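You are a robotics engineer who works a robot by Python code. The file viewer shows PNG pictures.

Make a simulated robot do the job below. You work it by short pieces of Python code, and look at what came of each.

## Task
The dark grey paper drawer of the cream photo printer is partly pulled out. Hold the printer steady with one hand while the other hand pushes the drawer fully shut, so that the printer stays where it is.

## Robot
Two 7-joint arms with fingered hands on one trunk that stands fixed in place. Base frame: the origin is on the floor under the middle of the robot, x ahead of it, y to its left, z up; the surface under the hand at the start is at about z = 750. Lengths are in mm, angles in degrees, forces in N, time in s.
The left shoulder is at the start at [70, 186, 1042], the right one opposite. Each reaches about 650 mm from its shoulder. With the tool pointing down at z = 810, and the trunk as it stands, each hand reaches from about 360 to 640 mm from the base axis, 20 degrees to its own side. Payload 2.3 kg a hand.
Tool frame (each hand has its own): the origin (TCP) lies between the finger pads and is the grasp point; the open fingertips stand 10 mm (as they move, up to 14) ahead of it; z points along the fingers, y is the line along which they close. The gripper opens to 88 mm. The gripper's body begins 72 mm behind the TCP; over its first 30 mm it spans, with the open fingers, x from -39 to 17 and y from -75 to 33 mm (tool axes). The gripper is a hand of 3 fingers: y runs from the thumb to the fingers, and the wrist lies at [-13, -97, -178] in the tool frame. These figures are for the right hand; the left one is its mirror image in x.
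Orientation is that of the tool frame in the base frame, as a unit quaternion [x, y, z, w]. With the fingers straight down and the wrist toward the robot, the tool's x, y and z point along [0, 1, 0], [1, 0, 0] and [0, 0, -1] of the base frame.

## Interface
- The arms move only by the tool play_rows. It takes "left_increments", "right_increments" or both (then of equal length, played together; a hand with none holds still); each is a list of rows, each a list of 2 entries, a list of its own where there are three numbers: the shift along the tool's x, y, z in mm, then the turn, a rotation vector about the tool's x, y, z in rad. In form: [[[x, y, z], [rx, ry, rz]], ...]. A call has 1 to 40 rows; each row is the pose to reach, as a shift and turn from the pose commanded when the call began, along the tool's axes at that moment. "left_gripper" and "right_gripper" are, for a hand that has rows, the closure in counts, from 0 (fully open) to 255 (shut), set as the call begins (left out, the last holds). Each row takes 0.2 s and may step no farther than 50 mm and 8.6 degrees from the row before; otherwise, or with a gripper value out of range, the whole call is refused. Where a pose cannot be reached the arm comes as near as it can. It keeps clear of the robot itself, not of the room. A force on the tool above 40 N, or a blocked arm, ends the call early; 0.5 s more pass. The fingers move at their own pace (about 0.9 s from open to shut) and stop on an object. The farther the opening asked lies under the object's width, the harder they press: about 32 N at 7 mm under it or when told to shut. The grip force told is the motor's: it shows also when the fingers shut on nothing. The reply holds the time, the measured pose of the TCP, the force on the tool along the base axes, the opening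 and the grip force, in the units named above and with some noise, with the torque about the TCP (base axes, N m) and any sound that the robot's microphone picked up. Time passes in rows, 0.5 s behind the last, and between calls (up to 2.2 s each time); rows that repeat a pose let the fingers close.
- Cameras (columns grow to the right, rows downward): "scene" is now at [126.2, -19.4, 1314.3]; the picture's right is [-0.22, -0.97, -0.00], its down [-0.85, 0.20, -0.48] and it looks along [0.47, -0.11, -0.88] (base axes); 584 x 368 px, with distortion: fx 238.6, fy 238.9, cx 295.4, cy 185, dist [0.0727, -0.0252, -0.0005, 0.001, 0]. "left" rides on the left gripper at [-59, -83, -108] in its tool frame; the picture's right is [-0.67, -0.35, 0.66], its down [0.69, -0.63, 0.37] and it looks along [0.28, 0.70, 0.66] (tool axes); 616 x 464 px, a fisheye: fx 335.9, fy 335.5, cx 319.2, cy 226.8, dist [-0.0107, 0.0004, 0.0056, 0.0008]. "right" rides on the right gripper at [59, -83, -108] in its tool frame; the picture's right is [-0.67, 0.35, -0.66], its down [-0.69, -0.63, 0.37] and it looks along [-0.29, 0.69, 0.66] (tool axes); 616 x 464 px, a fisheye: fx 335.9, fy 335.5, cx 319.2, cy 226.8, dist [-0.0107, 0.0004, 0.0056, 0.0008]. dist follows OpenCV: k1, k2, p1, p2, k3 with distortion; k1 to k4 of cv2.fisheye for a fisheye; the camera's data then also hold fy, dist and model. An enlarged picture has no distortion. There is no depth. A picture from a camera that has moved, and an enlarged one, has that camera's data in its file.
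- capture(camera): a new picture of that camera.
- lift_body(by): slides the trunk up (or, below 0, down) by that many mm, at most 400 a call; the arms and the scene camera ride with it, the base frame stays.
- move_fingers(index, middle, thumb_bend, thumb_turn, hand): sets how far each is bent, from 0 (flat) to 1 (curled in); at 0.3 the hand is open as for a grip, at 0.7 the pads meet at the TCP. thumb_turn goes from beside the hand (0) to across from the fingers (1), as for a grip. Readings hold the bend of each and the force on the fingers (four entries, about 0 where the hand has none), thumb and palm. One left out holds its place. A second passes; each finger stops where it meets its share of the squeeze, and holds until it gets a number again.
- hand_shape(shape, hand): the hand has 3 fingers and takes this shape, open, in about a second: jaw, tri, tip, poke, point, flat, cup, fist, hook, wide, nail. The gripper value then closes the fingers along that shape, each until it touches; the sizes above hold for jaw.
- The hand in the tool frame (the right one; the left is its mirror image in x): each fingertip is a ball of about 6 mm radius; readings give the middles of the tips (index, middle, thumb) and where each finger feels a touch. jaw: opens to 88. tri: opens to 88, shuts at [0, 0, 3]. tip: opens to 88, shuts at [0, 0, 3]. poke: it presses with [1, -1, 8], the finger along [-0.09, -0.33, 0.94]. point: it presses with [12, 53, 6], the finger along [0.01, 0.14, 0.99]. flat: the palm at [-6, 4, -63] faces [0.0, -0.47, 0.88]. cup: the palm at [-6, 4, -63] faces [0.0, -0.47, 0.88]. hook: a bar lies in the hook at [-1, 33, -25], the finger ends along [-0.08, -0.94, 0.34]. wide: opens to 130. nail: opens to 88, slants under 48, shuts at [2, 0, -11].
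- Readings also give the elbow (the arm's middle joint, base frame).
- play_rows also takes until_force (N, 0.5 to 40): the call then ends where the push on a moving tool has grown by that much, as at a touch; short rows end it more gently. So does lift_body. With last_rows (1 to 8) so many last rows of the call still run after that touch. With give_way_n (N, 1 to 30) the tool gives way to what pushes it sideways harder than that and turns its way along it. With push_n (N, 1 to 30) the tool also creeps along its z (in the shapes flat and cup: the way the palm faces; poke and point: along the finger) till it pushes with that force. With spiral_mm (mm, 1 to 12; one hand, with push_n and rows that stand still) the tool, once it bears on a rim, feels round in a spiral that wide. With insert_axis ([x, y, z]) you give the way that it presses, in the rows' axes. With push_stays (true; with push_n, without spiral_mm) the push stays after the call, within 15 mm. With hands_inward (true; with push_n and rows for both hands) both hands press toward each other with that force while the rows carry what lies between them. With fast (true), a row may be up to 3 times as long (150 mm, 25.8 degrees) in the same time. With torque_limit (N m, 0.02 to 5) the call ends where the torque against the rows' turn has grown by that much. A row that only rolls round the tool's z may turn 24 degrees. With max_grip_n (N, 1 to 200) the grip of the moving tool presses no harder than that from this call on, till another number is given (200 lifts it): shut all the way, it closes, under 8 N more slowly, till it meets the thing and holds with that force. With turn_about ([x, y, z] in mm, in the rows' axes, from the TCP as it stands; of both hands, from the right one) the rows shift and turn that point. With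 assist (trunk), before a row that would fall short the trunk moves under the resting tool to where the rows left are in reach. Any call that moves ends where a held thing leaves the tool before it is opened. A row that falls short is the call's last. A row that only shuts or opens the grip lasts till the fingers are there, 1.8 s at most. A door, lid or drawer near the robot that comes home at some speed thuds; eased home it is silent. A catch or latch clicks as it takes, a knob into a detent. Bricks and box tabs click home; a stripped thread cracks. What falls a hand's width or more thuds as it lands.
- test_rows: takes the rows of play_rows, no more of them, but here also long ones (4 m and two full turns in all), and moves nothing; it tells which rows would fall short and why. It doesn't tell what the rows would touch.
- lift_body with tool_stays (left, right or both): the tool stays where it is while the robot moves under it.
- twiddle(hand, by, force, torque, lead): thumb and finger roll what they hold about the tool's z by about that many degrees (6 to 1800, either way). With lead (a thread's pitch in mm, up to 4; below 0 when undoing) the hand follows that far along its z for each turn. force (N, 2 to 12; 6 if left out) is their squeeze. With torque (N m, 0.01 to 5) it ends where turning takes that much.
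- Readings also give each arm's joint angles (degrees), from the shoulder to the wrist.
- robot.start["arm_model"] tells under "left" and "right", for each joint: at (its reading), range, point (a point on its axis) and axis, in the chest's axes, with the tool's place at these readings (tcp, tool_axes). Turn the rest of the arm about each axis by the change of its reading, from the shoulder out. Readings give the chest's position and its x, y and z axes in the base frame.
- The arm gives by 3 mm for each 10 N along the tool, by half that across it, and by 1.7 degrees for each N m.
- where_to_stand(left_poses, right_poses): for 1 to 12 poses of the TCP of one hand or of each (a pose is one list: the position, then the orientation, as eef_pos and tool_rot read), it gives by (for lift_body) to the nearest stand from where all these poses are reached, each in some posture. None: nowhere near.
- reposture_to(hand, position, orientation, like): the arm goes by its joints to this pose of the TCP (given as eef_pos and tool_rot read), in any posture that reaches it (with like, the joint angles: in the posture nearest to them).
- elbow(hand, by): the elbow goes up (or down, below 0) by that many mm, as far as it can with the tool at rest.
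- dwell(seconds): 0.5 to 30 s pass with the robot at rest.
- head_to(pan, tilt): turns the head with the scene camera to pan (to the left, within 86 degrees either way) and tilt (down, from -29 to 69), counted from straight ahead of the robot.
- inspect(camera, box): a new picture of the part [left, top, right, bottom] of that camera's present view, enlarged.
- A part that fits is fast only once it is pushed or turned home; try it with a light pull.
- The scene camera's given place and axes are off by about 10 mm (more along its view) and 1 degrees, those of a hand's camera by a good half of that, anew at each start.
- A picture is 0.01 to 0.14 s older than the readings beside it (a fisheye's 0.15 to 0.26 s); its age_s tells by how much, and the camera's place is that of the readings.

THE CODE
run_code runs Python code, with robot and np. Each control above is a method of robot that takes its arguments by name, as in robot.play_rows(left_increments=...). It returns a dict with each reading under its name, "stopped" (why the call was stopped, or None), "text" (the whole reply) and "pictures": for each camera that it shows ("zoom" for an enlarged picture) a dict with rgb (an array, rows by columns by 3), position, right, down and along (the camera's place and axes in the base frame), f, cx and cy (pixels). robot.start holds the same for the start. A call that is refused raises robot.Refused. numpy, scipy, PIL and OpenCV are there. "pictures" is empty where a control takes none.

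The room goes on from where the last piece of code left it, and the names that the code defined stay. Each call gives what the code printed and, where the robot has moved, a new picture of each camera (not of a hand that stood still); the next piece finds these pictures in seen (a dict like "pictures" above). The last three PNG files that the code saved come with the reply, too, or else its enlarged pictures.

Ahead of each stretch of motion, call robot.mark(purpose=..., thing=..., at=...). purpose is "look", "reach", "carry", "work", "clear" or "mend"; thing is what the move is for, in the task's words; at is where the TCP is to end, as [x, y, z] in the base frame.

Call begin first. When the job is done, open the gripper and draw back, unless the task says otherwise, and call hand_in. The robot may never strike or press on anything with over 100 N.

Request:
begin()

```text
The code runs in /workdir/runs/start0.
time: 0.0
left_eef_pos: [430.4, -57.5, 1001.9]
left_tool_rot: [0.707, 0.707, -0.001, -0.002]
left_force: [0.0, 0.4, 0.1]
left_moment: [-0.02, 0.0, 0.02]
left_grip_width: 87.6
left_grasp_force: 0.0
left_shape: jaw
left_bend: [0.3, 0.3, 0.3, 0.97]
left_finger forces: [0.0, 0.0, 0.1, 0.0, 0.0, 0.0]
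left_fingertips: [[-5.4, 48.8, 1.1], [9.1, 50.2, 3.2], [0.4, -50.2, 1.2]]
left_joint angles: [132.2, -3.1, 72.0, 77.5, 99.2, 73.3, -101.5]
left_elbow: [243.8, 151.9, 1188.5]
right_eef_pos: [278.2, -369.0, 893.6]
right_tool_rot: [0.707, 0.707, 0.001, 0.0]
right_force: [0.4, 0.6, 0.0]
right_moment: [-0.02, 0.0, 0.02]
right_grip_width: 87.8
right_grasp_force: 0.1
right_shape: jaw
right_bend: [0.3, 0.3, 0.3, 0.97]
right_finger forces: [0.0, 0.0, 0.0, 0.0, 0.1, 0.0]
right_fingertips: [[4.7, 48.9, 1.5], [-8.7, 50.1, 3.5], [-0.3, -49.6, 0.8]]
right_joint angles: [151.7, 8.6, -66.2, 131.7, -91.7, 53.8, 45.5]
right_elbow: [185.2, -242.0, 1234.0]
trunk travel left (down, up): [-600.0, 240.0]
chest position: [4.7, -2.3, 1041.5]
chest axes: [[1.0, 0.0, -0.004], [0.0, 1.0, 0.0024], [0.004, -0.0024, 1.0]]
head pan, tilt: [-12.9, 61.0]
at 0 s; pictures: scene, right, left
```

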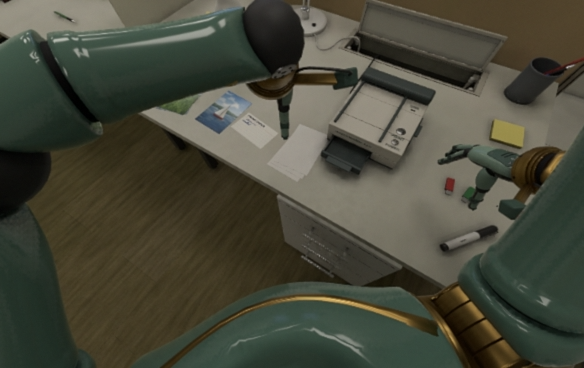

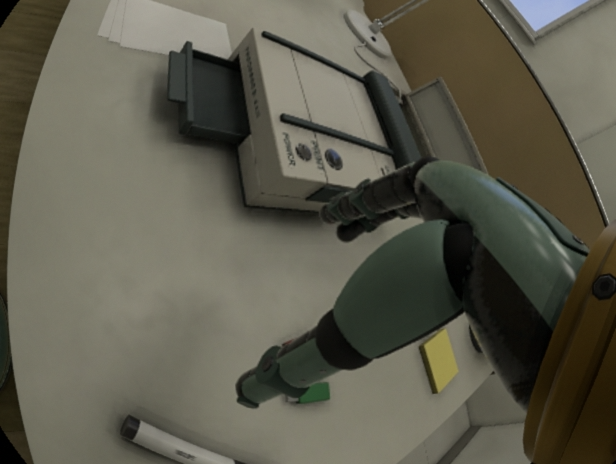

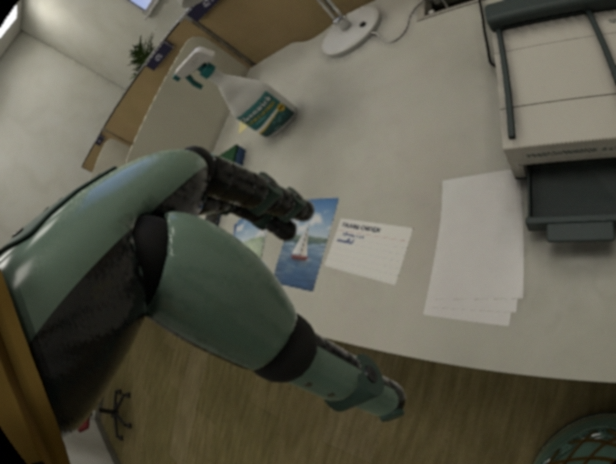

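```python
import numpy as np, cv2
from PIL import Image
S=robot.start
print(S.keys())
for k,p in S['pictures'].items():
    print(k,{a:b for a,b in p.items() if a!='rgb'})
print(S['arm_model'])
z=robot.inspect(camera='scene',box=[300,40,460,200])
print(z['text'])
zs=z['pictures']['zoom']
print({a:b for a,b in zs.items() if a!='rgb'}, zs['rgb'].shape)
z2=robot.inspect(camera='right',box=[150,10,430,230])
zr=z2['pictures']['zoom']
print({a:b for a,b in zr.items() if a!='rgb'}, zr['rgb'].shape)
z3=robot.inspect(camera='left',box=[440,0,616,260])
zl=z3['pictures']['zoom']
print({a:b for a,b in zl.items() if a!='rgb'}, zl['rgb'].shape)
```

```text
dict_keys(['stopped', 'text', 'time', 'left_eef_pos', 'left_tool_rot', 'left_force', 'left_moment', 'left_grip_width', 'left_grasp_force', 'left_shape', 'left_bend', 'left_finger forces', 'left_fingertips', 'left_joint angles', 'left_elbow', 'right_eef_pos', 'right_tool_rot', 'right_force', 'right_moment', 'right_grip_width', 'right_grasp_force', 'right_shape', 'right_bend', 'right_finger forces', 'right_fingertips', 'right_joint angles', 'right_elbow', 'trunk travel left (down, up)', 'chest position', 'chest axes', 'head pan, tilt', 'pictures', 'arm_model'])
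scene {'position': array([ 126.2,  -19.4, 1314.3]), 'right': array([-0.2225, -0.9749, -0.0015]), 'down': array([-0.8548,  0.1958, -0.4805]), 'along': array([ 0.4688, -0.1057, -0.877 ]), 'f': 238.6, 'cx': 295.4, 'cy': 185.0, 'fy': 238.9, 'dist': array([ 0.0727, -0.0252, -0.0005,  0.001 ,  0.    ]), 'model': 'radial', 'age_s': 0.045}
right {'position': array([ 192.1, -310.2, 1001.8]), 'right': array([ 0.3476, -0.6714,  0.6545]), 'down': array([-0.6296, -0.6844, -0.3677]), 'along': array([ 0.6949, -0.2842, -0.6606]), 'f': 335.9, 'cx': 319.2, 'cy': 226.8, 'fy': 335.5, 'dist': array([-0.0107,  0.0004,  0.0056,  0.0008]), 'model': 'fisheye', 'age_s': 0.233}
left {'position': array([ 346.6, -116. , 1110.6]), 'right': array([-0.3476, -0.6699, -0.656 ]), 'down': array([-0.6308,  0.6848, -0.3652]), 'along': array([ 0.6939,  0.2868, -0.6605]), 'f': 335.9, 'cx': 319.2, 'cy': 226.8, 'fy': 335.5, 'dist': array([-0.0107,  0.0004,  0.0056,  0.0008]), 'model': 'fisheye', 'age_s': 0.167}
{'left': {'at': [132.16, -3.06, 71.97, 77.53, 99.15, 73.28, -101.5], 'range': [[-66.0, 170.0], [-23.0, 147.0], [-147.0, 147.0], [2.0, 144.0], [-164.0, 164.0], [-115.0, 115.0], [-172.0, 172.0]], 'point': [[65.8, 134.8, -0.3], [65.8, 188.5, -0.5], [116.4, 184.9, 45.7], [238.5, 154.8, 147.6], [276.3, 94.9, 156.7], [323.2, -40.0, 141.0], [356.6, -40.1, 97.3]], 'axis': [[0.0, -1.0, 0.0024], [-0.6742, 0.0018, 0.7386], [-0.7375, 0.0517, -0.6734], [0.6533, 0.3074, -0.6919], [-0.3264, 0.9389, 0.109], [0.7784, 0.2016, 0.5946], [-0.6075, 0.0031, 0.7943]], 'slides': [False, False, False, False, False, False, False], 'tcp': [421.3, -53.3, -36.1], 'tool_axes': [[0.0001, 1.0, -0.0038], [1.0, -0.0001, 0.0072], [0.0072, -0.0038, -1.0]]}, 'right': {'at': [151.71, 8.58, -66.15, 131.71, -91.67, 53.82, 45.46], 'range': [[-66.0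, 170.0], [-23.0, 147.0], [-147.0, 147.0], [2.0, 144.0], [-164.0, 164.0], [-115.0, 115.0], [-172.0, 172.0]], 'point': [[65.8, -129.7, 0.3], [65.8, -183.4, 0.4], [97.7, -193.5, 60.4], [178.9, -237.9, 193.1], [185.3, -293.3, 148.5], [172.2, -376.3, 32.1], [205.6, -376.5, -11.6]], 'axis': [[0.0, -1.0, 0.0024], [0.8825, -0.0012, -0.4703], [0.4651, -0.1471, 0.873], [0.8355, 0.3989, -0.3779], [-0.091, -0.5779, -0.8111], [0.566, -0.7001, 0.4353], [0.6077, -0.0026, -0.7942]], 'slides': [False, False, False, False, False, False, False], 'tcp': [270.4, -364.2, -145.1], 'tool_axes': [[0.0001, 1.0, -0.0032], [1.0, 0.0, 0.0074], [0.0074, -0.0032, -1.0]]}}
2.38 times; it has an f, cx and cy of its own
{'position': array([ 126.2,  -19.4, 1314.3]), 'right': array([-0.2225, -0.9749, -0.0015]), 'down': array([-0.8548,  0.1958, -0.4805]), 'along': array([ 0.4688, -0.1057, -0.877 ]), 'f': 567.4, 'cx': 96.5, 'cy': 336.5, 'age_s': 0.045} (372, 584, 3)
{'position': array([ 192.1, -310.2, 1001.8]), 'right': array([ 0.3476, -0.6714,  0.6545]), 'down': array([-0.6296, -0.6844, -0.3677]), 'along': array([ 0.6949, -0.2842, -0.6606]), 'f': 576.0, 'cx': 381.9, 'cy': 549.9, 'age_s': 0.233} (616, 616, 3)
{'position': array([ 346.6, -116. , 1110.6]), 'right': array([-0.3476, -0.6699, -0.656 ]), 'down': array([-0.6308,  0.6848, -0.3652]), 'along': array([ 0.6939,  0.2868, -0.6605]), 'f': 449.4, 'cx': -139.0, 'cy': 553.6, 'age_s': 0.167} (616, 616, 3)
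at 0 s; pictures: 002_zoom.png, 003_zoom.png, 004_zoom.png
```

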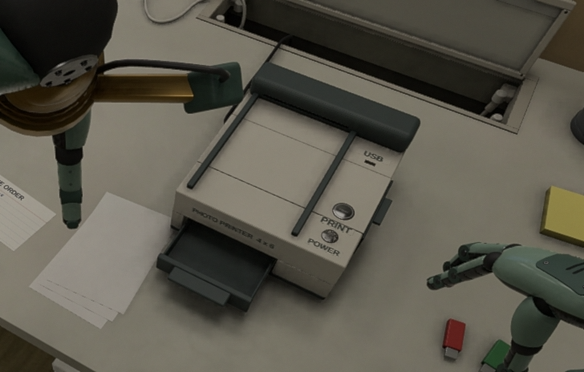

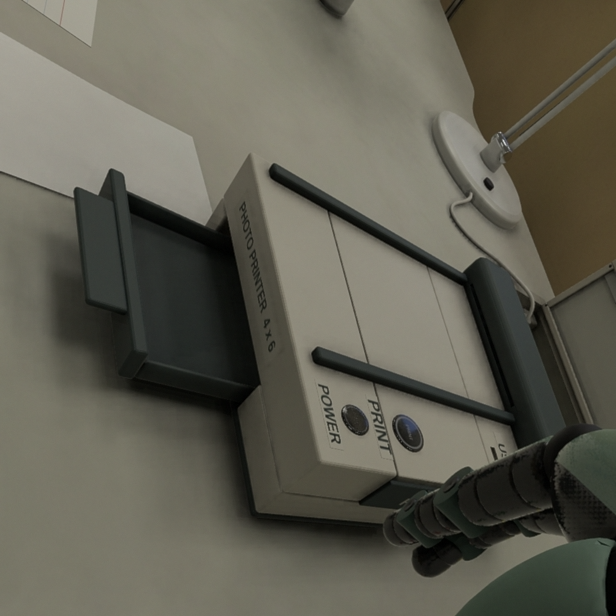

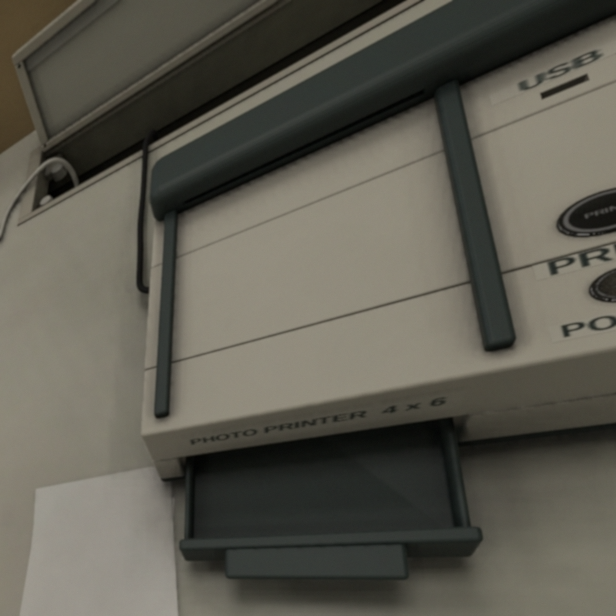

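```python
def save(p,name,scale=1,gain=1.5):
    im=np.clip(p['rgb'].astype(float)*gain,0,255).astype(np.uint8)
    im=Image.fromarray(im)
    if scale!=1: im=im.resize((im.width*scale,im.height*scale),Image.BICUBIC)
    im.save(name)
zs2=robot.inspect(camera='scene',box=[315,60,440,185])['pictures']['zoom']
print({a:b for a,b in zs2.items() if a!='rgb'}, zs2['rgb'].shape)
save(zs2,'a.png',2); save(zr,'b.png',2); save(zl,'c.png',2)
```

```text
{'position': array([ 126.2,  -19.4, 1314.3]), 'right': array([-0.2225, -0.9749, -0.0015]), 'down': array([-0.8548,  0.1958, -0.4805]), 'along': array([ 0.4688, -0.1057, -0.877 ]), 'f': 724.0, 'cx': 48.5, 'cy': 371.9, 'age_s': 0.045} (372, 584, 3)
at 0 s; pictures: a.png, b.png, c.png
```

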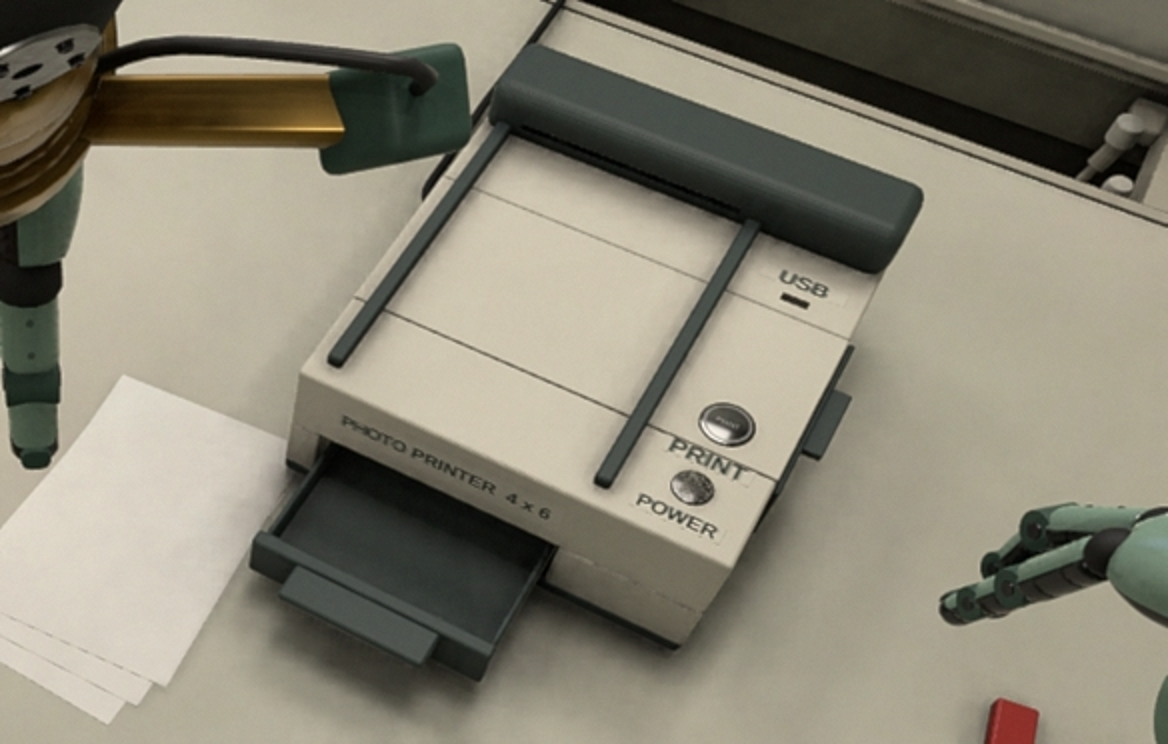

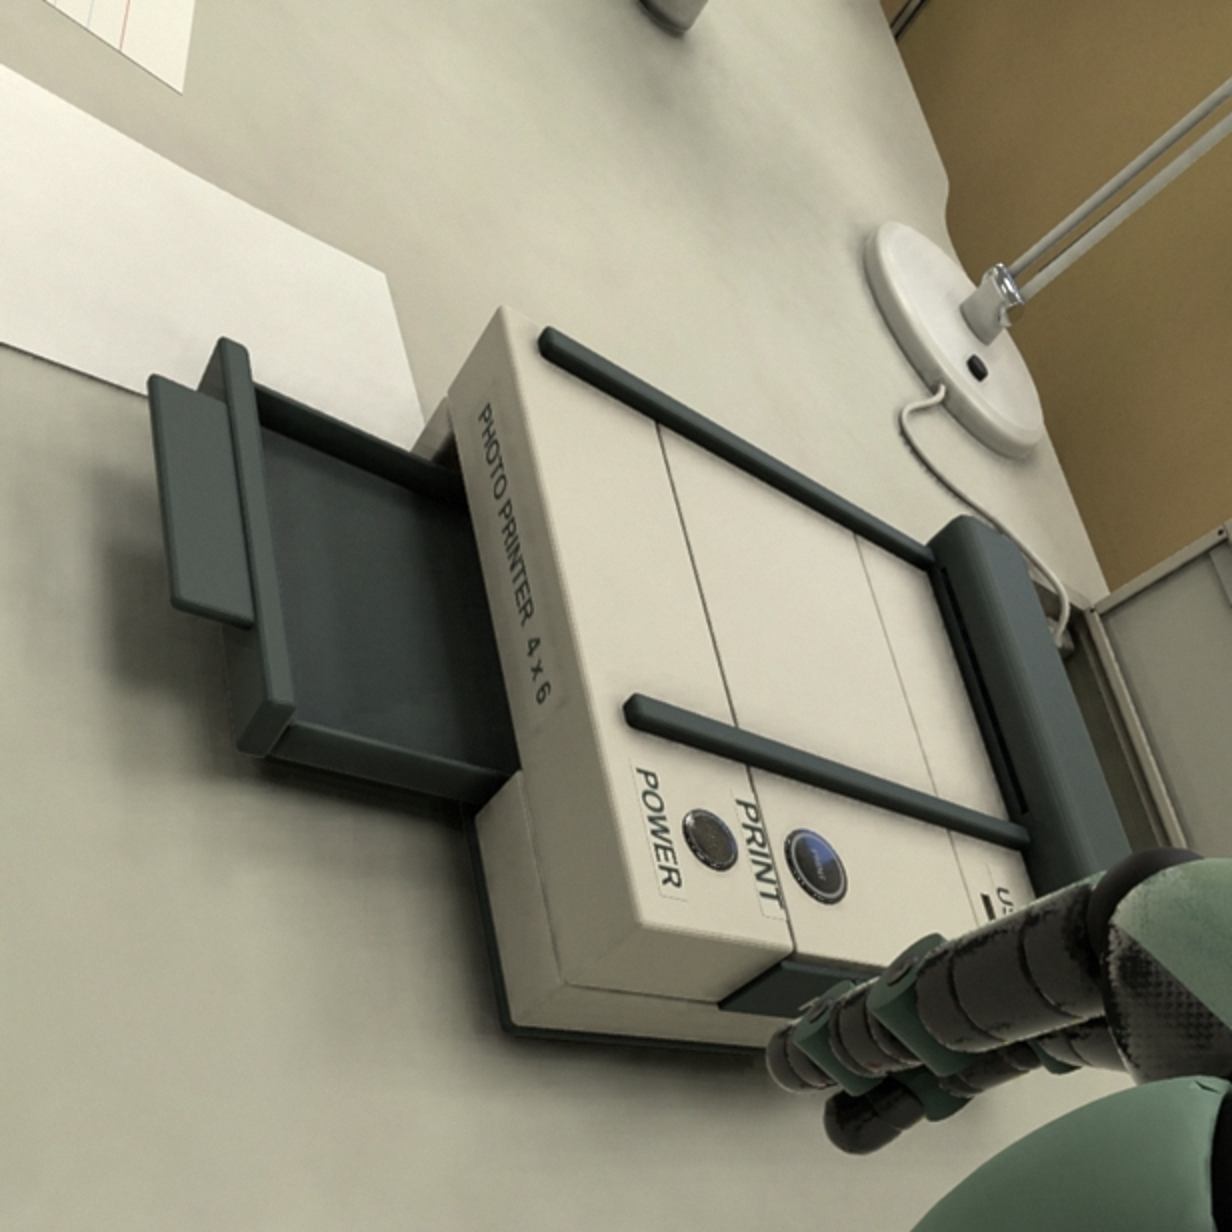

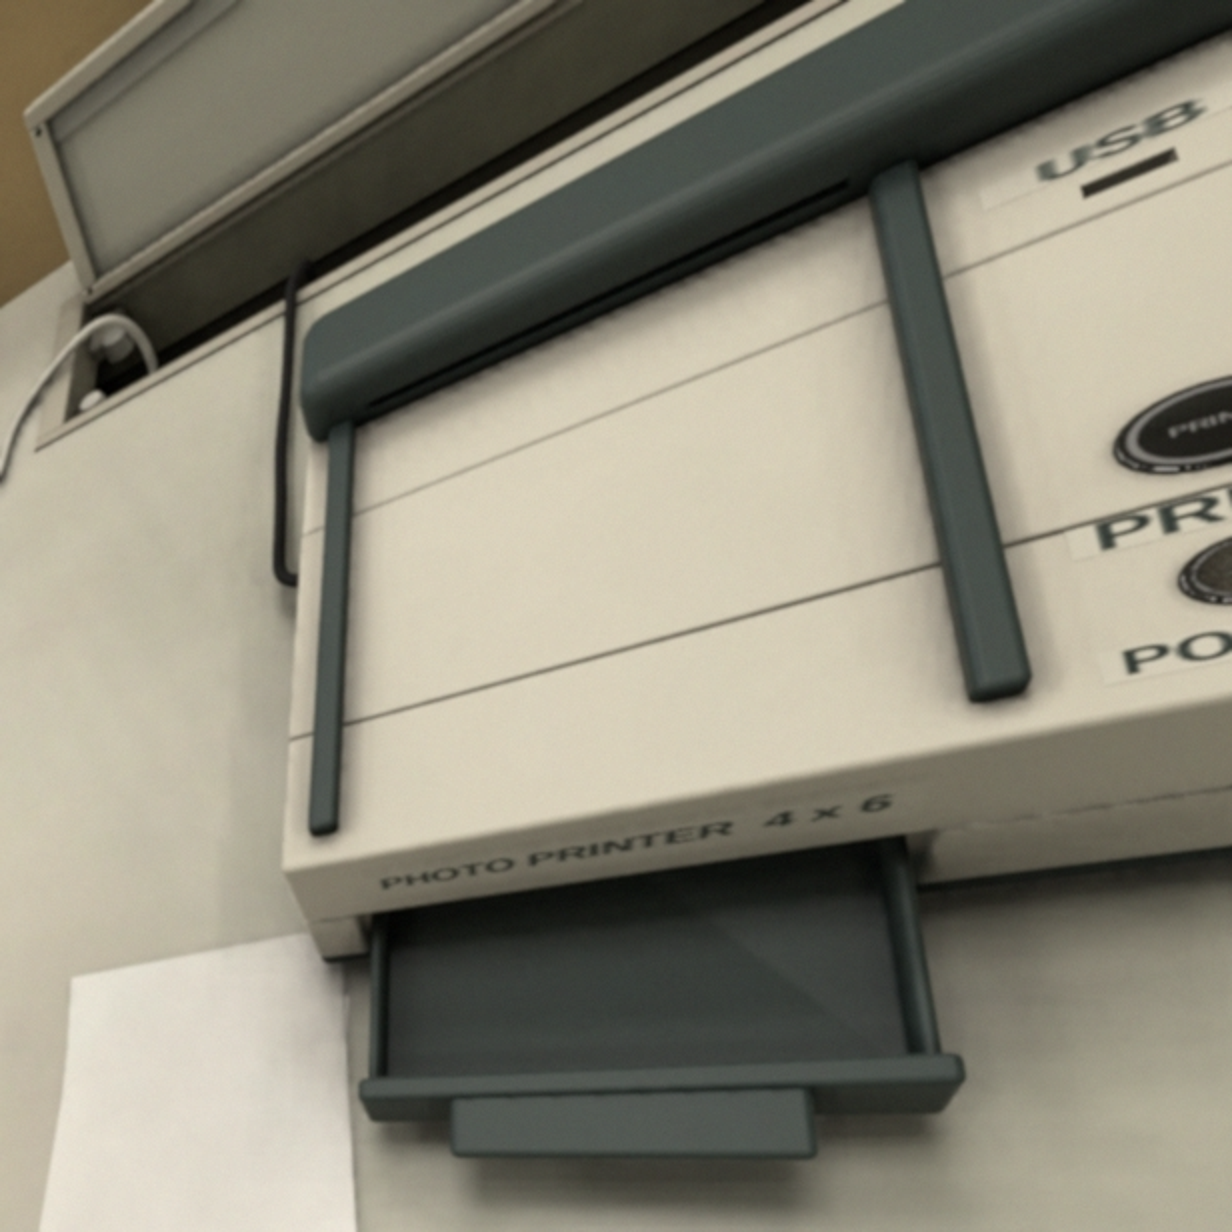

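```python
def ray(p,u,v,s=2):
    u=(u+0.5)/s-0.5; v=(v+0.5)/s-0.5
    d=p['along']+p['right']*(u-p['cx'])/p['f']+p['down']*(v-p['cy'])/p['f']
    return np.array(p['position'],float), d/np.linalg.norm(d)
def tri(rs):
    A=np.zeros((3,3));b=np.zeros(3)
    for o,d in rs:
        M=np.eye(3)-np.outer(d,d);A+=M;b+=M@o
    x=np.linalg.solve(A,b)
    return x,[np.linalg.norm(np.cross(x-o,d)) for o,d in rs]
def onz(r,z):
    o,d=r; return o+d*(z-o[2])/d[2]
pts={
'topFL':((301,372),(502,306),(285,868)),
'topFR':((732,568),(641,922),None),
'botFR':((677,650),(508,1035),None),
'railL_front':((335,360),(546,338),(323,828)),
'railR_front':((604,481),(633,707),(998,688)),
'railR_back':((753,224),(1026,833),(895,170)),
'lipL':((281,592),(150,378),(453,1152)),
'lipR':((420,660),(174,603),(814,1152)),
'lipL_root':((298,567),(226,402),(454,1098)),
'lipR_root':((439,636),(251,620),(810,1090)),
'drTL':((254,540),(221,339),(362,1086)),
'drTR':((487,657),(273,705),(962,1066)),
'drBR':((480,681),(240,750),(945,1110)),
'power':((692,487),(710,839),None),
'print':((727,423),(817,866),None),
'usb':((795,301),(989,907),(1130,173)),
'paper':((124,375),(384,273),(73,977)),
'seamL':((386,311),(657,424),(343,723)),
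'seamR':((630,416),(735,725),(940,564)),
'seam2L':((474,188),(857,538),(353,516)),
'seam2R':((706,282),(936,795),(888,302)),
}
P={}
for k,v in pts.items():
    rs=[ray(c,*uv) for c,uv in zip((zs2,zr,zl),v) if uv]
    x,e=tri(rs);P[k]=x
    s=f"{k:12s} {np.round(x,1)} {np.round(e,1)}"
    if len(rs)==3: s+=f"  hands: {np.round(tri(rs[1:])[0],1)} {np.round(tri(rs[1:])[1],1)}"
    print(s)
```

```text
topFL        [ 536.8 -204.5  828. ] [10.3  9.1  4.2]  hands: [ 530.9 -204.1  826.2] [4.6 4.6]
topFR        [ 402.8 -344.   823.8] [8.9 8.9]
botFR        [ 401.6 -344.   762.4] [8.8 8.8]
railL_front  [ 535.6 -218.8  832.8] [10.6  9.1  4.3]  hands: [ 529.6 -218.3  830.8] [4.5 4.5]
railR_front  [ 446.1 -306.4  833.8] [10.5  8.9  3.3]  hands: [ 441.5 -305.4  830.8] [4. 4.]
railR_back   [ 568.9 -428.4  836.2] [11.3  9.8  5.5]  hands: [ 560.  -423.8  835.6] [5. 5.]
lipL         [ 449.1 -173.8  791.6] [10.7  9.1  2.6]  hands: [ 445.4 -173.1  786.9] [3.7 3.7]
lipR         [ 401.2 -221.2  792.9] [11.4  9.2  2.9]  hands: [ 396.9 -221.2  787.9] [3.4 3.4]
lipL_root    [ 460.5 -185.2  793. ] [9.5 8.  2.9]  hands: [ 456.6 -185.   789.7] [3.4 3.4]
lipR_root    [ 411.5 -232.5  794.4] [10.   8.1  2.7]  hands: [ 407.7 -232.4  790.3] [3.1 3.1]
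drTL         [ 478.9 -171.   792.7] [9.6 9.7 3.8]  hands: [ 474.6 -171.1  790. ] [5.5 5.5]
drTR         [ 398.3 -250.4  793.5] [9.2 8.4 3. ]  hands: [ 394.2 -250.9  790.4] [4. 4.]
drBR         [ 396.2 -249.5  776.4] [9.9 8.  2.4]  hands: [ 392.6 -249.5  771.8] [2.8 2.8]
power        [ 446.2 -345.1  823. ] [9.2 9.2]
print        [ 477.4 -375.   821.4] [9.3 9.3]
usb          [ 523.1 -428.6  831.9] [11.7  9.9  5. ]  hands: [ 515.5 -424.5  830.7] [4.8 4.8]
paper        [ 611.9 -142.9  762. ] [10.6  9.6  3.8]  hands: [ 606.  -142.6  760.1] [4.9 4.9]
seamL        [ 562.7 -251.2  829. ] [10.2  9.3  4.1]  hands: [ 556.4 -250.1  827.4] [4.8 4.8]
seamR        [ 474.9 -328.6  835.3] [11.  10.   3.5]  hands: [ 469.8 -327.   832.6] [4.9 4.9]
seam2L       [ 629.5 -317.2  828. ] [10.9  9.2  5.2]  hands: [ 620.1 -314.7  827.7] [4.5 4.5]
seam2R       [ 539.5 -392.   835.1] [12.1 10.7  5.2]  hands: [ 531.5 -388.4  833.7] [5.4 5.4]
at 0 s; pictures: none, as the robot has not moved
```

```python
from scipy.spatial.transform import Rotation as Rot
def tipsW(r,h):
    R=Rot.from_quat(r[h+'_tool_rot']).as_matrix()
    return np.array(r[h+'_eef_pos'])+np.array(r[h+'_fingertips'])@R.T
def proj(p,X,s=2):
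    d=np.asarray(X,float)-p['position']
    x=d@p['right']/(d@p['along']);y=d@p['down']/(d@p['along'])
    return np.array([(p['cx']+p['f']*x+0.5)*s-0.5,(p['cy']+p['f']*y+0.5)*s-0.5])
def overlay(p,Xs,name,s=2,rad=6,gain=1.7):
    im=np.clip(p['rgb'].astype(float)*gain,0,255).astype(np.uint8)
    im=cv2.resize(im,None,fx=s,fy=s,interpolation=cv2.INTER_CUBIC)
    for X in Xs:
        d=np.asarray(X)-p['position']
        if d@p['along']<=0: continue
        uv=proj(p,X,s); r=rad*p['f']*s/(d@p['along'])
        cv2.circle(im,tuple(int(round(a)) for a in uv),int(r),(255,0,0),1)
        print(name,np.round(X),np.round(uv,1),round(r,1))
    Image.fromarray(im).save(name)
TL=tipsW(S,'left');TR=tipsW(S,'right')
zs3=robot.inspect(camera='scene',box=[260,90,500,230])['pictures']['zoom']
zr3=robot.inspect(camera='right',box=[200,170,440,430])['pictures']['zoom']
zl3=robot.inspect(camera='left',box=[240,180,440,440])['pictures']['zoom']
overlay(zs3,list(TL)+list(TR),'a.png')
overlay(zr3,list(TR),'b.png')
overlay(zl3,list(TL),'c.png')
```

```text
a.png [ 479.  -63. 1001.] [82.  65.4] 16.2
a.png [481. -48. 998.] [43.3 73.4] 16.2
a.png [ 380.  -57. 1001.] [120.  272.7] 18.1
a.png [ 327. -364.  892.] [879.3 408.5] 14.4
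a.png [ 328. -378.  890.] [904.5 402.8] 14.3
a.png [ 229. -369.  893.] [1021.2  618.8] 15.9
b.png [ 327. -364.  892.] [697.2 184.6] 44.5
b.png [ 328. -378.  890.] [752.6 252.2] 43.1
b.png [ 229. -369.  893.] [387.5 920.6] 70.8
c.png [ 479.  -63. 1001.] [438.7 142.3] 44.1
c.png [481. -48. 998.] [378.5 213.8] 42.6
c.png [ 380.  -57. 1001.] [752.9 889.6] 70.4
at 0 s; pictures: a.png, b.png, c.png
```

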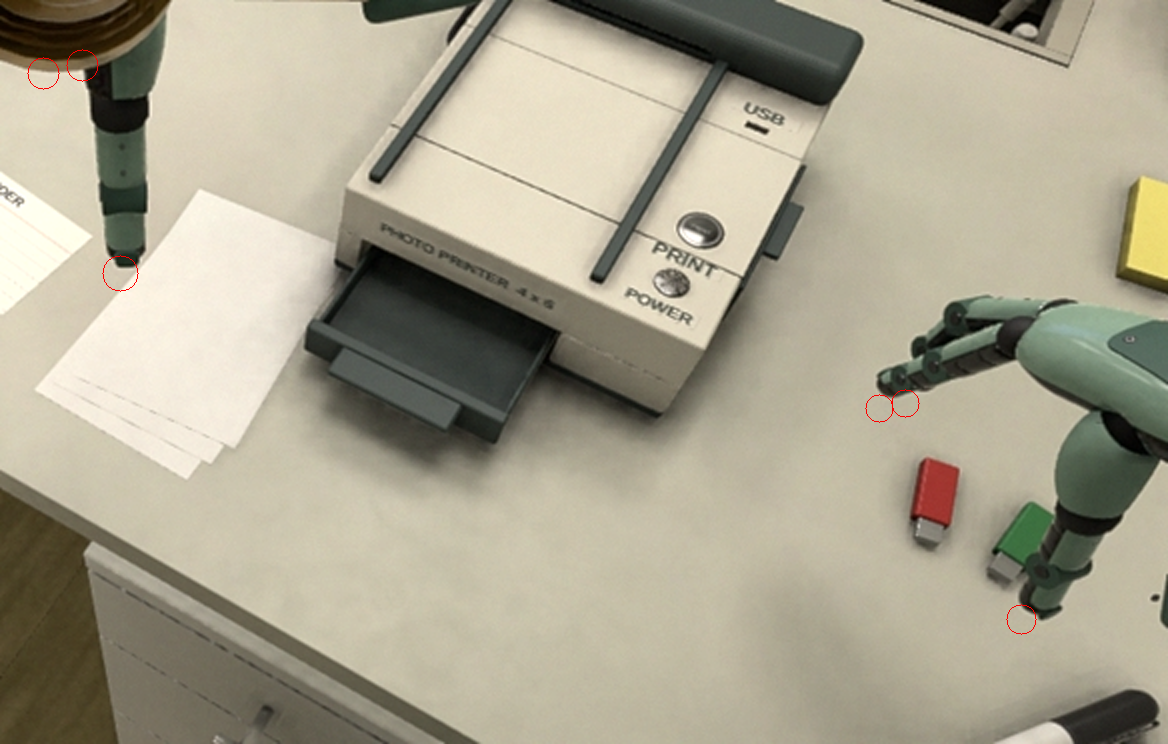

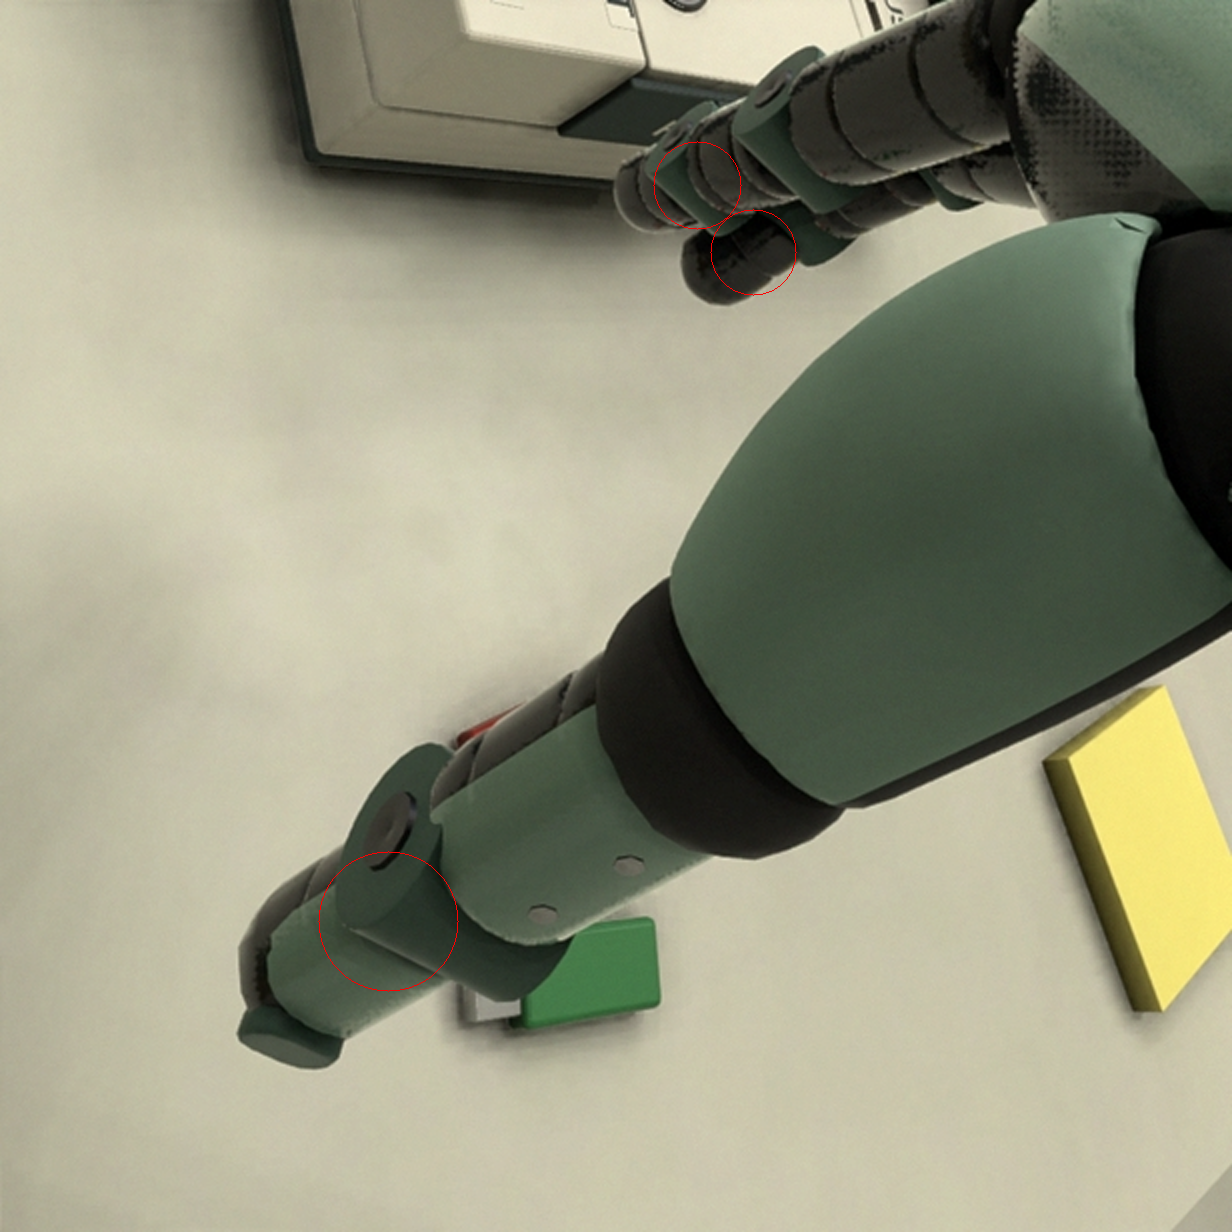

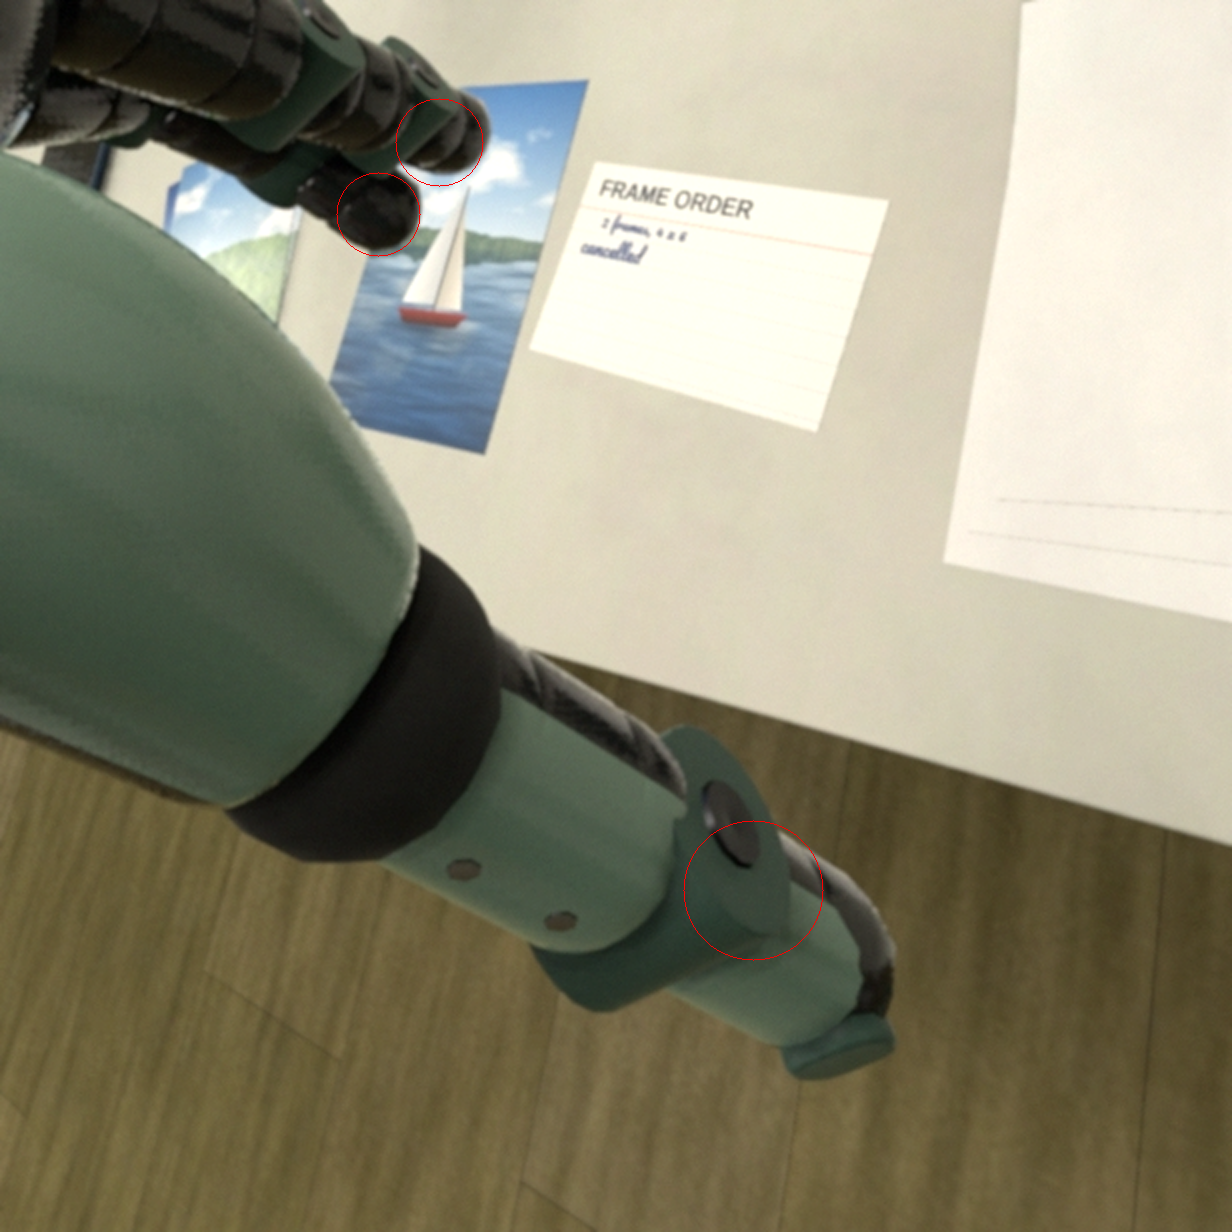

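```python
from scipy.optimize import least_squares
def corr(p,c):
    q=dict(p); R=Rot.from_rotvec(c[3:]).as_matrix()
    B=np.stack([p['right'],p['down'],p['along']],1); 
    B2=B@R
    q['position']=p['position']+B@c[:3]; q['right'],q['down'],q['along']=B2.T
    return q
names=list(pts)
obs=[]
for i,k in enumerate(names):
    for ci,(c,uv) in enumerate(zip((zs2,zr,zl),pts[k])):
        if uv: obs.append((ci,c,i,np.array(uv,float),3.0))
known=[(1,zr3,TR[0],(657,190),8),(1,zr3,TR[1],(724,263),8),(1,zr3,TR[2],(308,965),60),
       (2,zl3,TL[0],(448,132),8),(2,zl3,TL[1],(376,210),8),(2,zl3,TL[2],(828,965),60),
       (0,zs3,TL[2],(126,247),10),(0,zs3,TR[0],(891,381),5),(0,zs3,TR[2],(1038,597),10)]
ix={k:i for i,k in enumerate(names)}
def res(x):
    C=x[:18].reshape(3,6); yaw=x[18]; X=x[19:].reshape(-1,3)
    u=np.array([np.cos(yaw),np.sin(yaw),0]); v=np.array([-u[1],u[0],0])
    r=[]
    for ci,c,i,uv,sg in obs: r+=list((proj(corr(c,C[ci]),X[i])-uv)/sg)
    for ci,c,Xk,uv,sg in known: r+=list((proj(corr(c,C[ci]),Xk)-np.array(uv))/sg)
    r+=list(C[0]/np.array([6,6,10,.012,.012,.012]))
    for j in (1,2): r+=list(C[j]/np.array([3.5,3.5,6,.007,.007,.007]))
    g=lambda k:X[ix[k]]
    for a,b in [('topFL','topFR'),('topFL','seamL'),('topFL','seamR'),('topFL','seam2L'),('topFL','usb'),('railL_front','railR_front'),('lipL','lipR'),('drTL','drTR')]:
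        r.append((g(a)-g(b))[2]/1.0)
    for a,b in [('topFL','topFR'),('railL_front','railR_front'),('lipL','lipR'),('drTL','drTR'),('seamL','seamR'),('topFR','botFR')]:
        r.append((g(a)-g(b))@u/1.0)
    for a,b in [('railR_front','railR_back'),('seamL','seam2L'),('topFR','botFR')]:
        r.append((g(a)-g(b))@v/1.0)
    r.append((g('paper')[2]-751)/8)
    return np.array(r)
x0=np.r_[np.zeros(18),-np.pi/4,np.array([P[k] for k in names]).ravel()]
sol=least_squares(res,x0,x_scale=np.r_[np.tile([1,1,1,.003,.003,.003],3),.003,np.ones(3*len(names))])
C=sol.x[:18].reshape(3,6);yaw=sol.x[18];X=sol.x[19:].reshape(-1,3)
print(sol.cost,np.round(C[:,:3],1),np.round(np.degrees(C[:,3:]),2),np.degrees(yaw))
U=np.array([np.cos(yaw),np.sin(yaw),0]);V=np.array([-U[1],U[0],0])
Q={k:X[ix[k]] for k in names}
for k in names: print(f"{k:12s}",np.round(Q[k],1),np.round([(Q[k]-Q['topFL'])@U,(Q[k]-Q['topFL'])@V],1))
cov=np.linalg.inv(sol.jac.T@sol.jac); print(np.sqrt(np.diag(cov))[18:25])
```

```text
29.29142441251972 [[ 2.1  2.9  4.8]
 [ 4.4 -1.7  2.5]
 [-1.1  0.6  8.5]] [[-0.67 -0.42  0.25]
 [-0.21  0.13  0.32]
 [-0.1  -0.06 -0.1 ]] -45.285377627476954
topFL        [ 539.5 -203.6  823.3] [0. 0.]
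topFR        [ 399.3 -342.6  822.9] [ 1.000e-01 -1.974e+02]
botFR        [ 399.6 -343.1  759.2] [   0.7 -197.6]
railL_front  [ 539.7 -218.   826.2] [10.4 -9.9]
railR_front  [ 450.7 -306.3  825.7] [  10.6 -135.3]
railR_back   [ 572.1 -428.8  829.1] [ 183.  -135.3]
lipL         [ 453.8 -171.9  783.4] [-82.7 -38.6]
lipR         [ 405.5 -220.1  783.3] [ -82.5 -106.8]
lipL_root    [ 465.1 -183.8  785.6] [-66.3 -38.9]
lipR_root    [ 416.4 -231.6  785.1] [ -66.6 -107.2]
drTL         [ 483.4 -169.3  785.5] [-63.8 -15.7]
drTR         [ 402.7 -250.   785. ] [ -63.2 -129.8]
drBR         [ 401.3 -249.   765.6] [ -64.9 -130.2]
power        [ 441.  -343.2  822.7] [  30.  -168.3]
print        [ 469.4 -371.7  822.8] [  70.2 -168.1]
usb          [ 527.1 -429.8  823.6] [ 152.1 -168. ]
paper        [ 615.8 -141.5  755.8] [ 9.6 97.9]
seamL        [ 565.  -249.8  823.6] [ 50.8 -14.4]
seamR        [ 481.2 -330.7  824.9] [  49.4 -130.8]
seam2L       [ 631.2 -316.2  822.8] [144.6 -14. ]
seam2R       [ 543.  -392.5  827.6] [ 136.8 -130.4]
[0.0052819  3.04400023 0.98326435 2.56807936 2.42827889 1.25977263
 2.57366114]
at 0 s; pictures: none, as the robot has not moved
```

```python
O=Q['topFL'].copy();O[2]=0
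def W(u,v,z): return O+U*u+V*v+np.array([0,0,z])
def L(X): 
    d=np.asarray(X)-O; return np.array([d@U,d@V,d[2]])
R0=np.array([[0,1,0],[1,0,0],[0,0,-1]],float).T
def ori(head,tilt=0):
    # heading about z; tilt>0 swings the fingers forward
    return Rot.from_euler('z',head,degrees=True).as_matrix()@Rot.from_euler('y',-tilt,degrees=True).as_matrix()@R0
def rows_from(p0,Ra,poses):
    return [[list(map(float,Ra.T@(p-p0))),list(map(float,Rot.from_matrix(Ra.T@R).as_rotvec()))] for p,R in poses]
def bez(cp,t):
    cp=[np.array(c,float) for c in cp]
    while len(cp)>1: cp=[a*(1-t)+b*t for a,b in zip(cp[:-1],cp[1:])]
    return cp[0]
def path(cp,Ra,Rb,n,rot_end=0.9):
    ts=np.linspace(0,1,400);ps=np.array([bez(cp,t) for t in ts]);s=np.r_[0,np.cumsum(np.linalg.norm(np.diff(ps,axis=0),axis=1))];s/=s[-1]
    rv=Rot.from_matrix(Ra.T@Rb).as_rotvec();out=[]
    for i in range(1,n+1):
        a=i/n;a=a*a*(3-2*a)
        out.append((bez(cp,np.interp(a,s,ts)),Ra@Rot.from_rotvec(rv*min(1,a/rot_end)).as_matrix()))
    return out
cmd={h:(np.array(S[h+'_eef_pos']),Rot.from_quat(S[h+'_tool_rot']).as_matrix()) for h in ('left','right')}
hd=np.degrees(yaw)
RL=ori(hd,0);RR=ori(0,0)
tip=np.array([0,90,-16.])
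pL=W(-109,-73,782)-RL@tip
pR=W(85,-73,823+9+14)
lp=path([cmd['left'][0],pL+[0,0,90]-U*10,pL-U*25,pL],cmd['left'][1],RL,14)
rp=path([cmd['right'][0],cmd['right'][0]+[100,15,5],pR+[0,0,55],pR],cmd['right'][1],RR,14)
lp2=lp+[(pL+U*d,RL) for d in (30,60,90)]
rp2=rp+[(pR-[0,0,d],RR) for d in (10,20,25)]
t=robot.test_rows(left_increments=rows_from(*cmd['left'],lp2),right_increments=rows_from(*cmd['right'],rp2))
print(t['text'])
print(pL,pR)
for uv in [(0,470),(480,744)]: print(onz(ray(corr(zs3,C[0]),*uv),755))
```

```text
every row is in reach
left fingertips at the last pose, as now bent (base frame): [[440.0, -216.0, 765.0], [451.0, -206.0, 764.0], [374.0, -142.0, 766.0]]
right fingertips at the last pose, as now bent (base frame): [[595.0, -309.0, 819.0], [596.0, -323.0, 818.0], [496.0, -314.0, 820.0]]
[ 347.56882237 -113.50920589  766.        ] [ 547.38442966 -315.32526839  846.        ]
[450.98077082   6.65741772 755.        ]
[ 253.47704664 -190.18399262  755.        ]
at 0 s; pictures: scene
```

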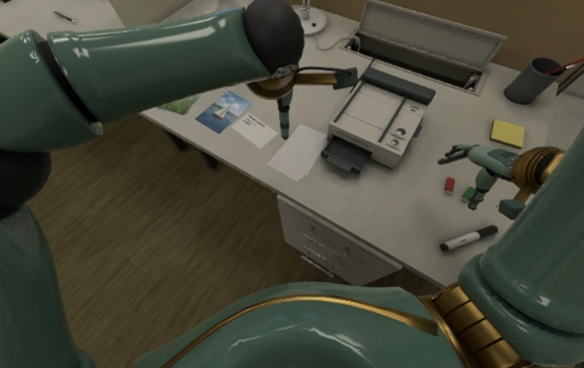

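```python
robot.mark(purpose='reach',thing='paper drawer',at=[float(a) for a in pL])
r=robot.hand_shape(shape='flat',hand='left')
print(r['text'])
```

```text
time: 0.9
left_eef_pos: [430.1, -57.5, 1001.9]
left_tool_rot: [0.707, 0.707, -0.001, -0.002]
left_force: [0.0, 0.1, 0.4]
left_moment: [-0.01, -0.01, 0.01]
left_grip_width: 0.0
left_grasp_force: 0.1
left_shape: flat
left_bend: [0.0, 0.04, 0.32, 0.12]
left_finger forces: [0.0, 0.1, 0.1, 0.0, 0.0, 0.0]
left_fingertips: [[-9.4, 79.4, -19.3], [9.2, 85.1, -11.5], [-41.7, 41.8, -36.9]]
left_joint angles: [132.2, -3.1, 72.0, 77.5, 99.2, 73.4, -101.5]
left_elbow: [243.8, 151.9, 1188.5]
right_eef_pos: [278.6, -368.8, 893.2]
right_tool_rot: [0.707, 0.707, 0.001, -0.002]
right_force: [-0.1, -0.6, -0.3]
right_moment: [-0.01, 0.0, 0.0]
right_grip_width: 87.8
right_grasp_force: 0.1
right_shape: jaw
right_bend: [0.3, 0.3, 0.3, 0.97]
right_finger forces: [0.0, 0.1, 0.0, 0.1, 0.0, 0.1]
right_fingertips: [[4.7, 48.9, 1.5], [-8.7, 50.1, 3.5], [-0.3, -49.6, 0.8]]
right_joint angles: [151.6, 8.6, -66.0, 131.6, -91.6, 53.8, 45.6]
right_elbow: [185.2, -242.0, 1234.0]
trunk travel left (down, up): [-600.0, 240.0]
chest position: [4.7, -2.4, 1041.5]
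chest axes: [[1.0, 0.0, -0.004], [0.0, 1.0, 0.0025], [0.004, -0.0025, 1.0]]
head pan, tilt: [-12.9, 61.0]
at 1 s; pictures: scene, left
```

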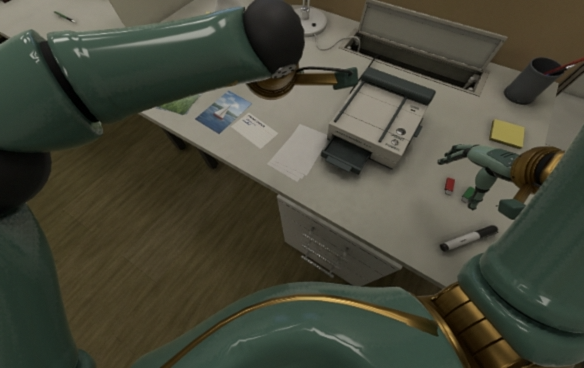

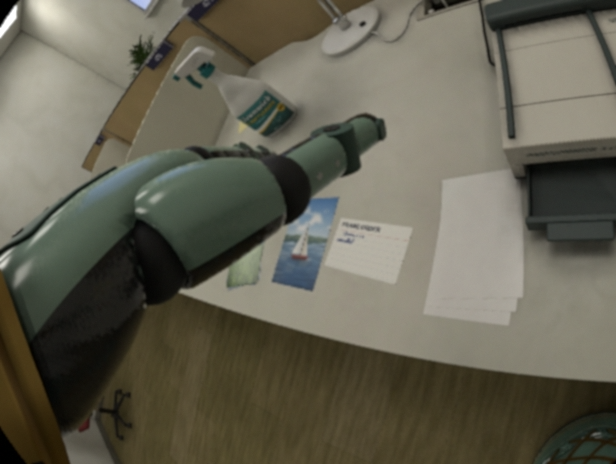

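```python
r=robot.capture(camera='left')
print(r['text'])
z=robot.inspect(camera='left',box=[140,60,420,300])['pictures']['zoom']
st=r if 'left_fingertips' in r else None
print(st is not None)
TL2=np.array([430.1,-57.5,1001.9])+np.array([[-9.4, 79.4, -19.3], [9.2, 85.1, -11.5], [-41.7, 41.8, -36.9]])@cmd['left'][1].T
overlay(corr(z,C[2]),list(TL2),'a.png')
```

```text
taken
False
a.png [ 510.  -67. 1021.] [607.5 581.9] 41.6
a.png [ 515.  -48. 1013.] [563.1 678.1] 38.5
a.png [ 472.  -99. 1039.] [751.  443.3] 56.5
at 1 s; pictures: a.png
```

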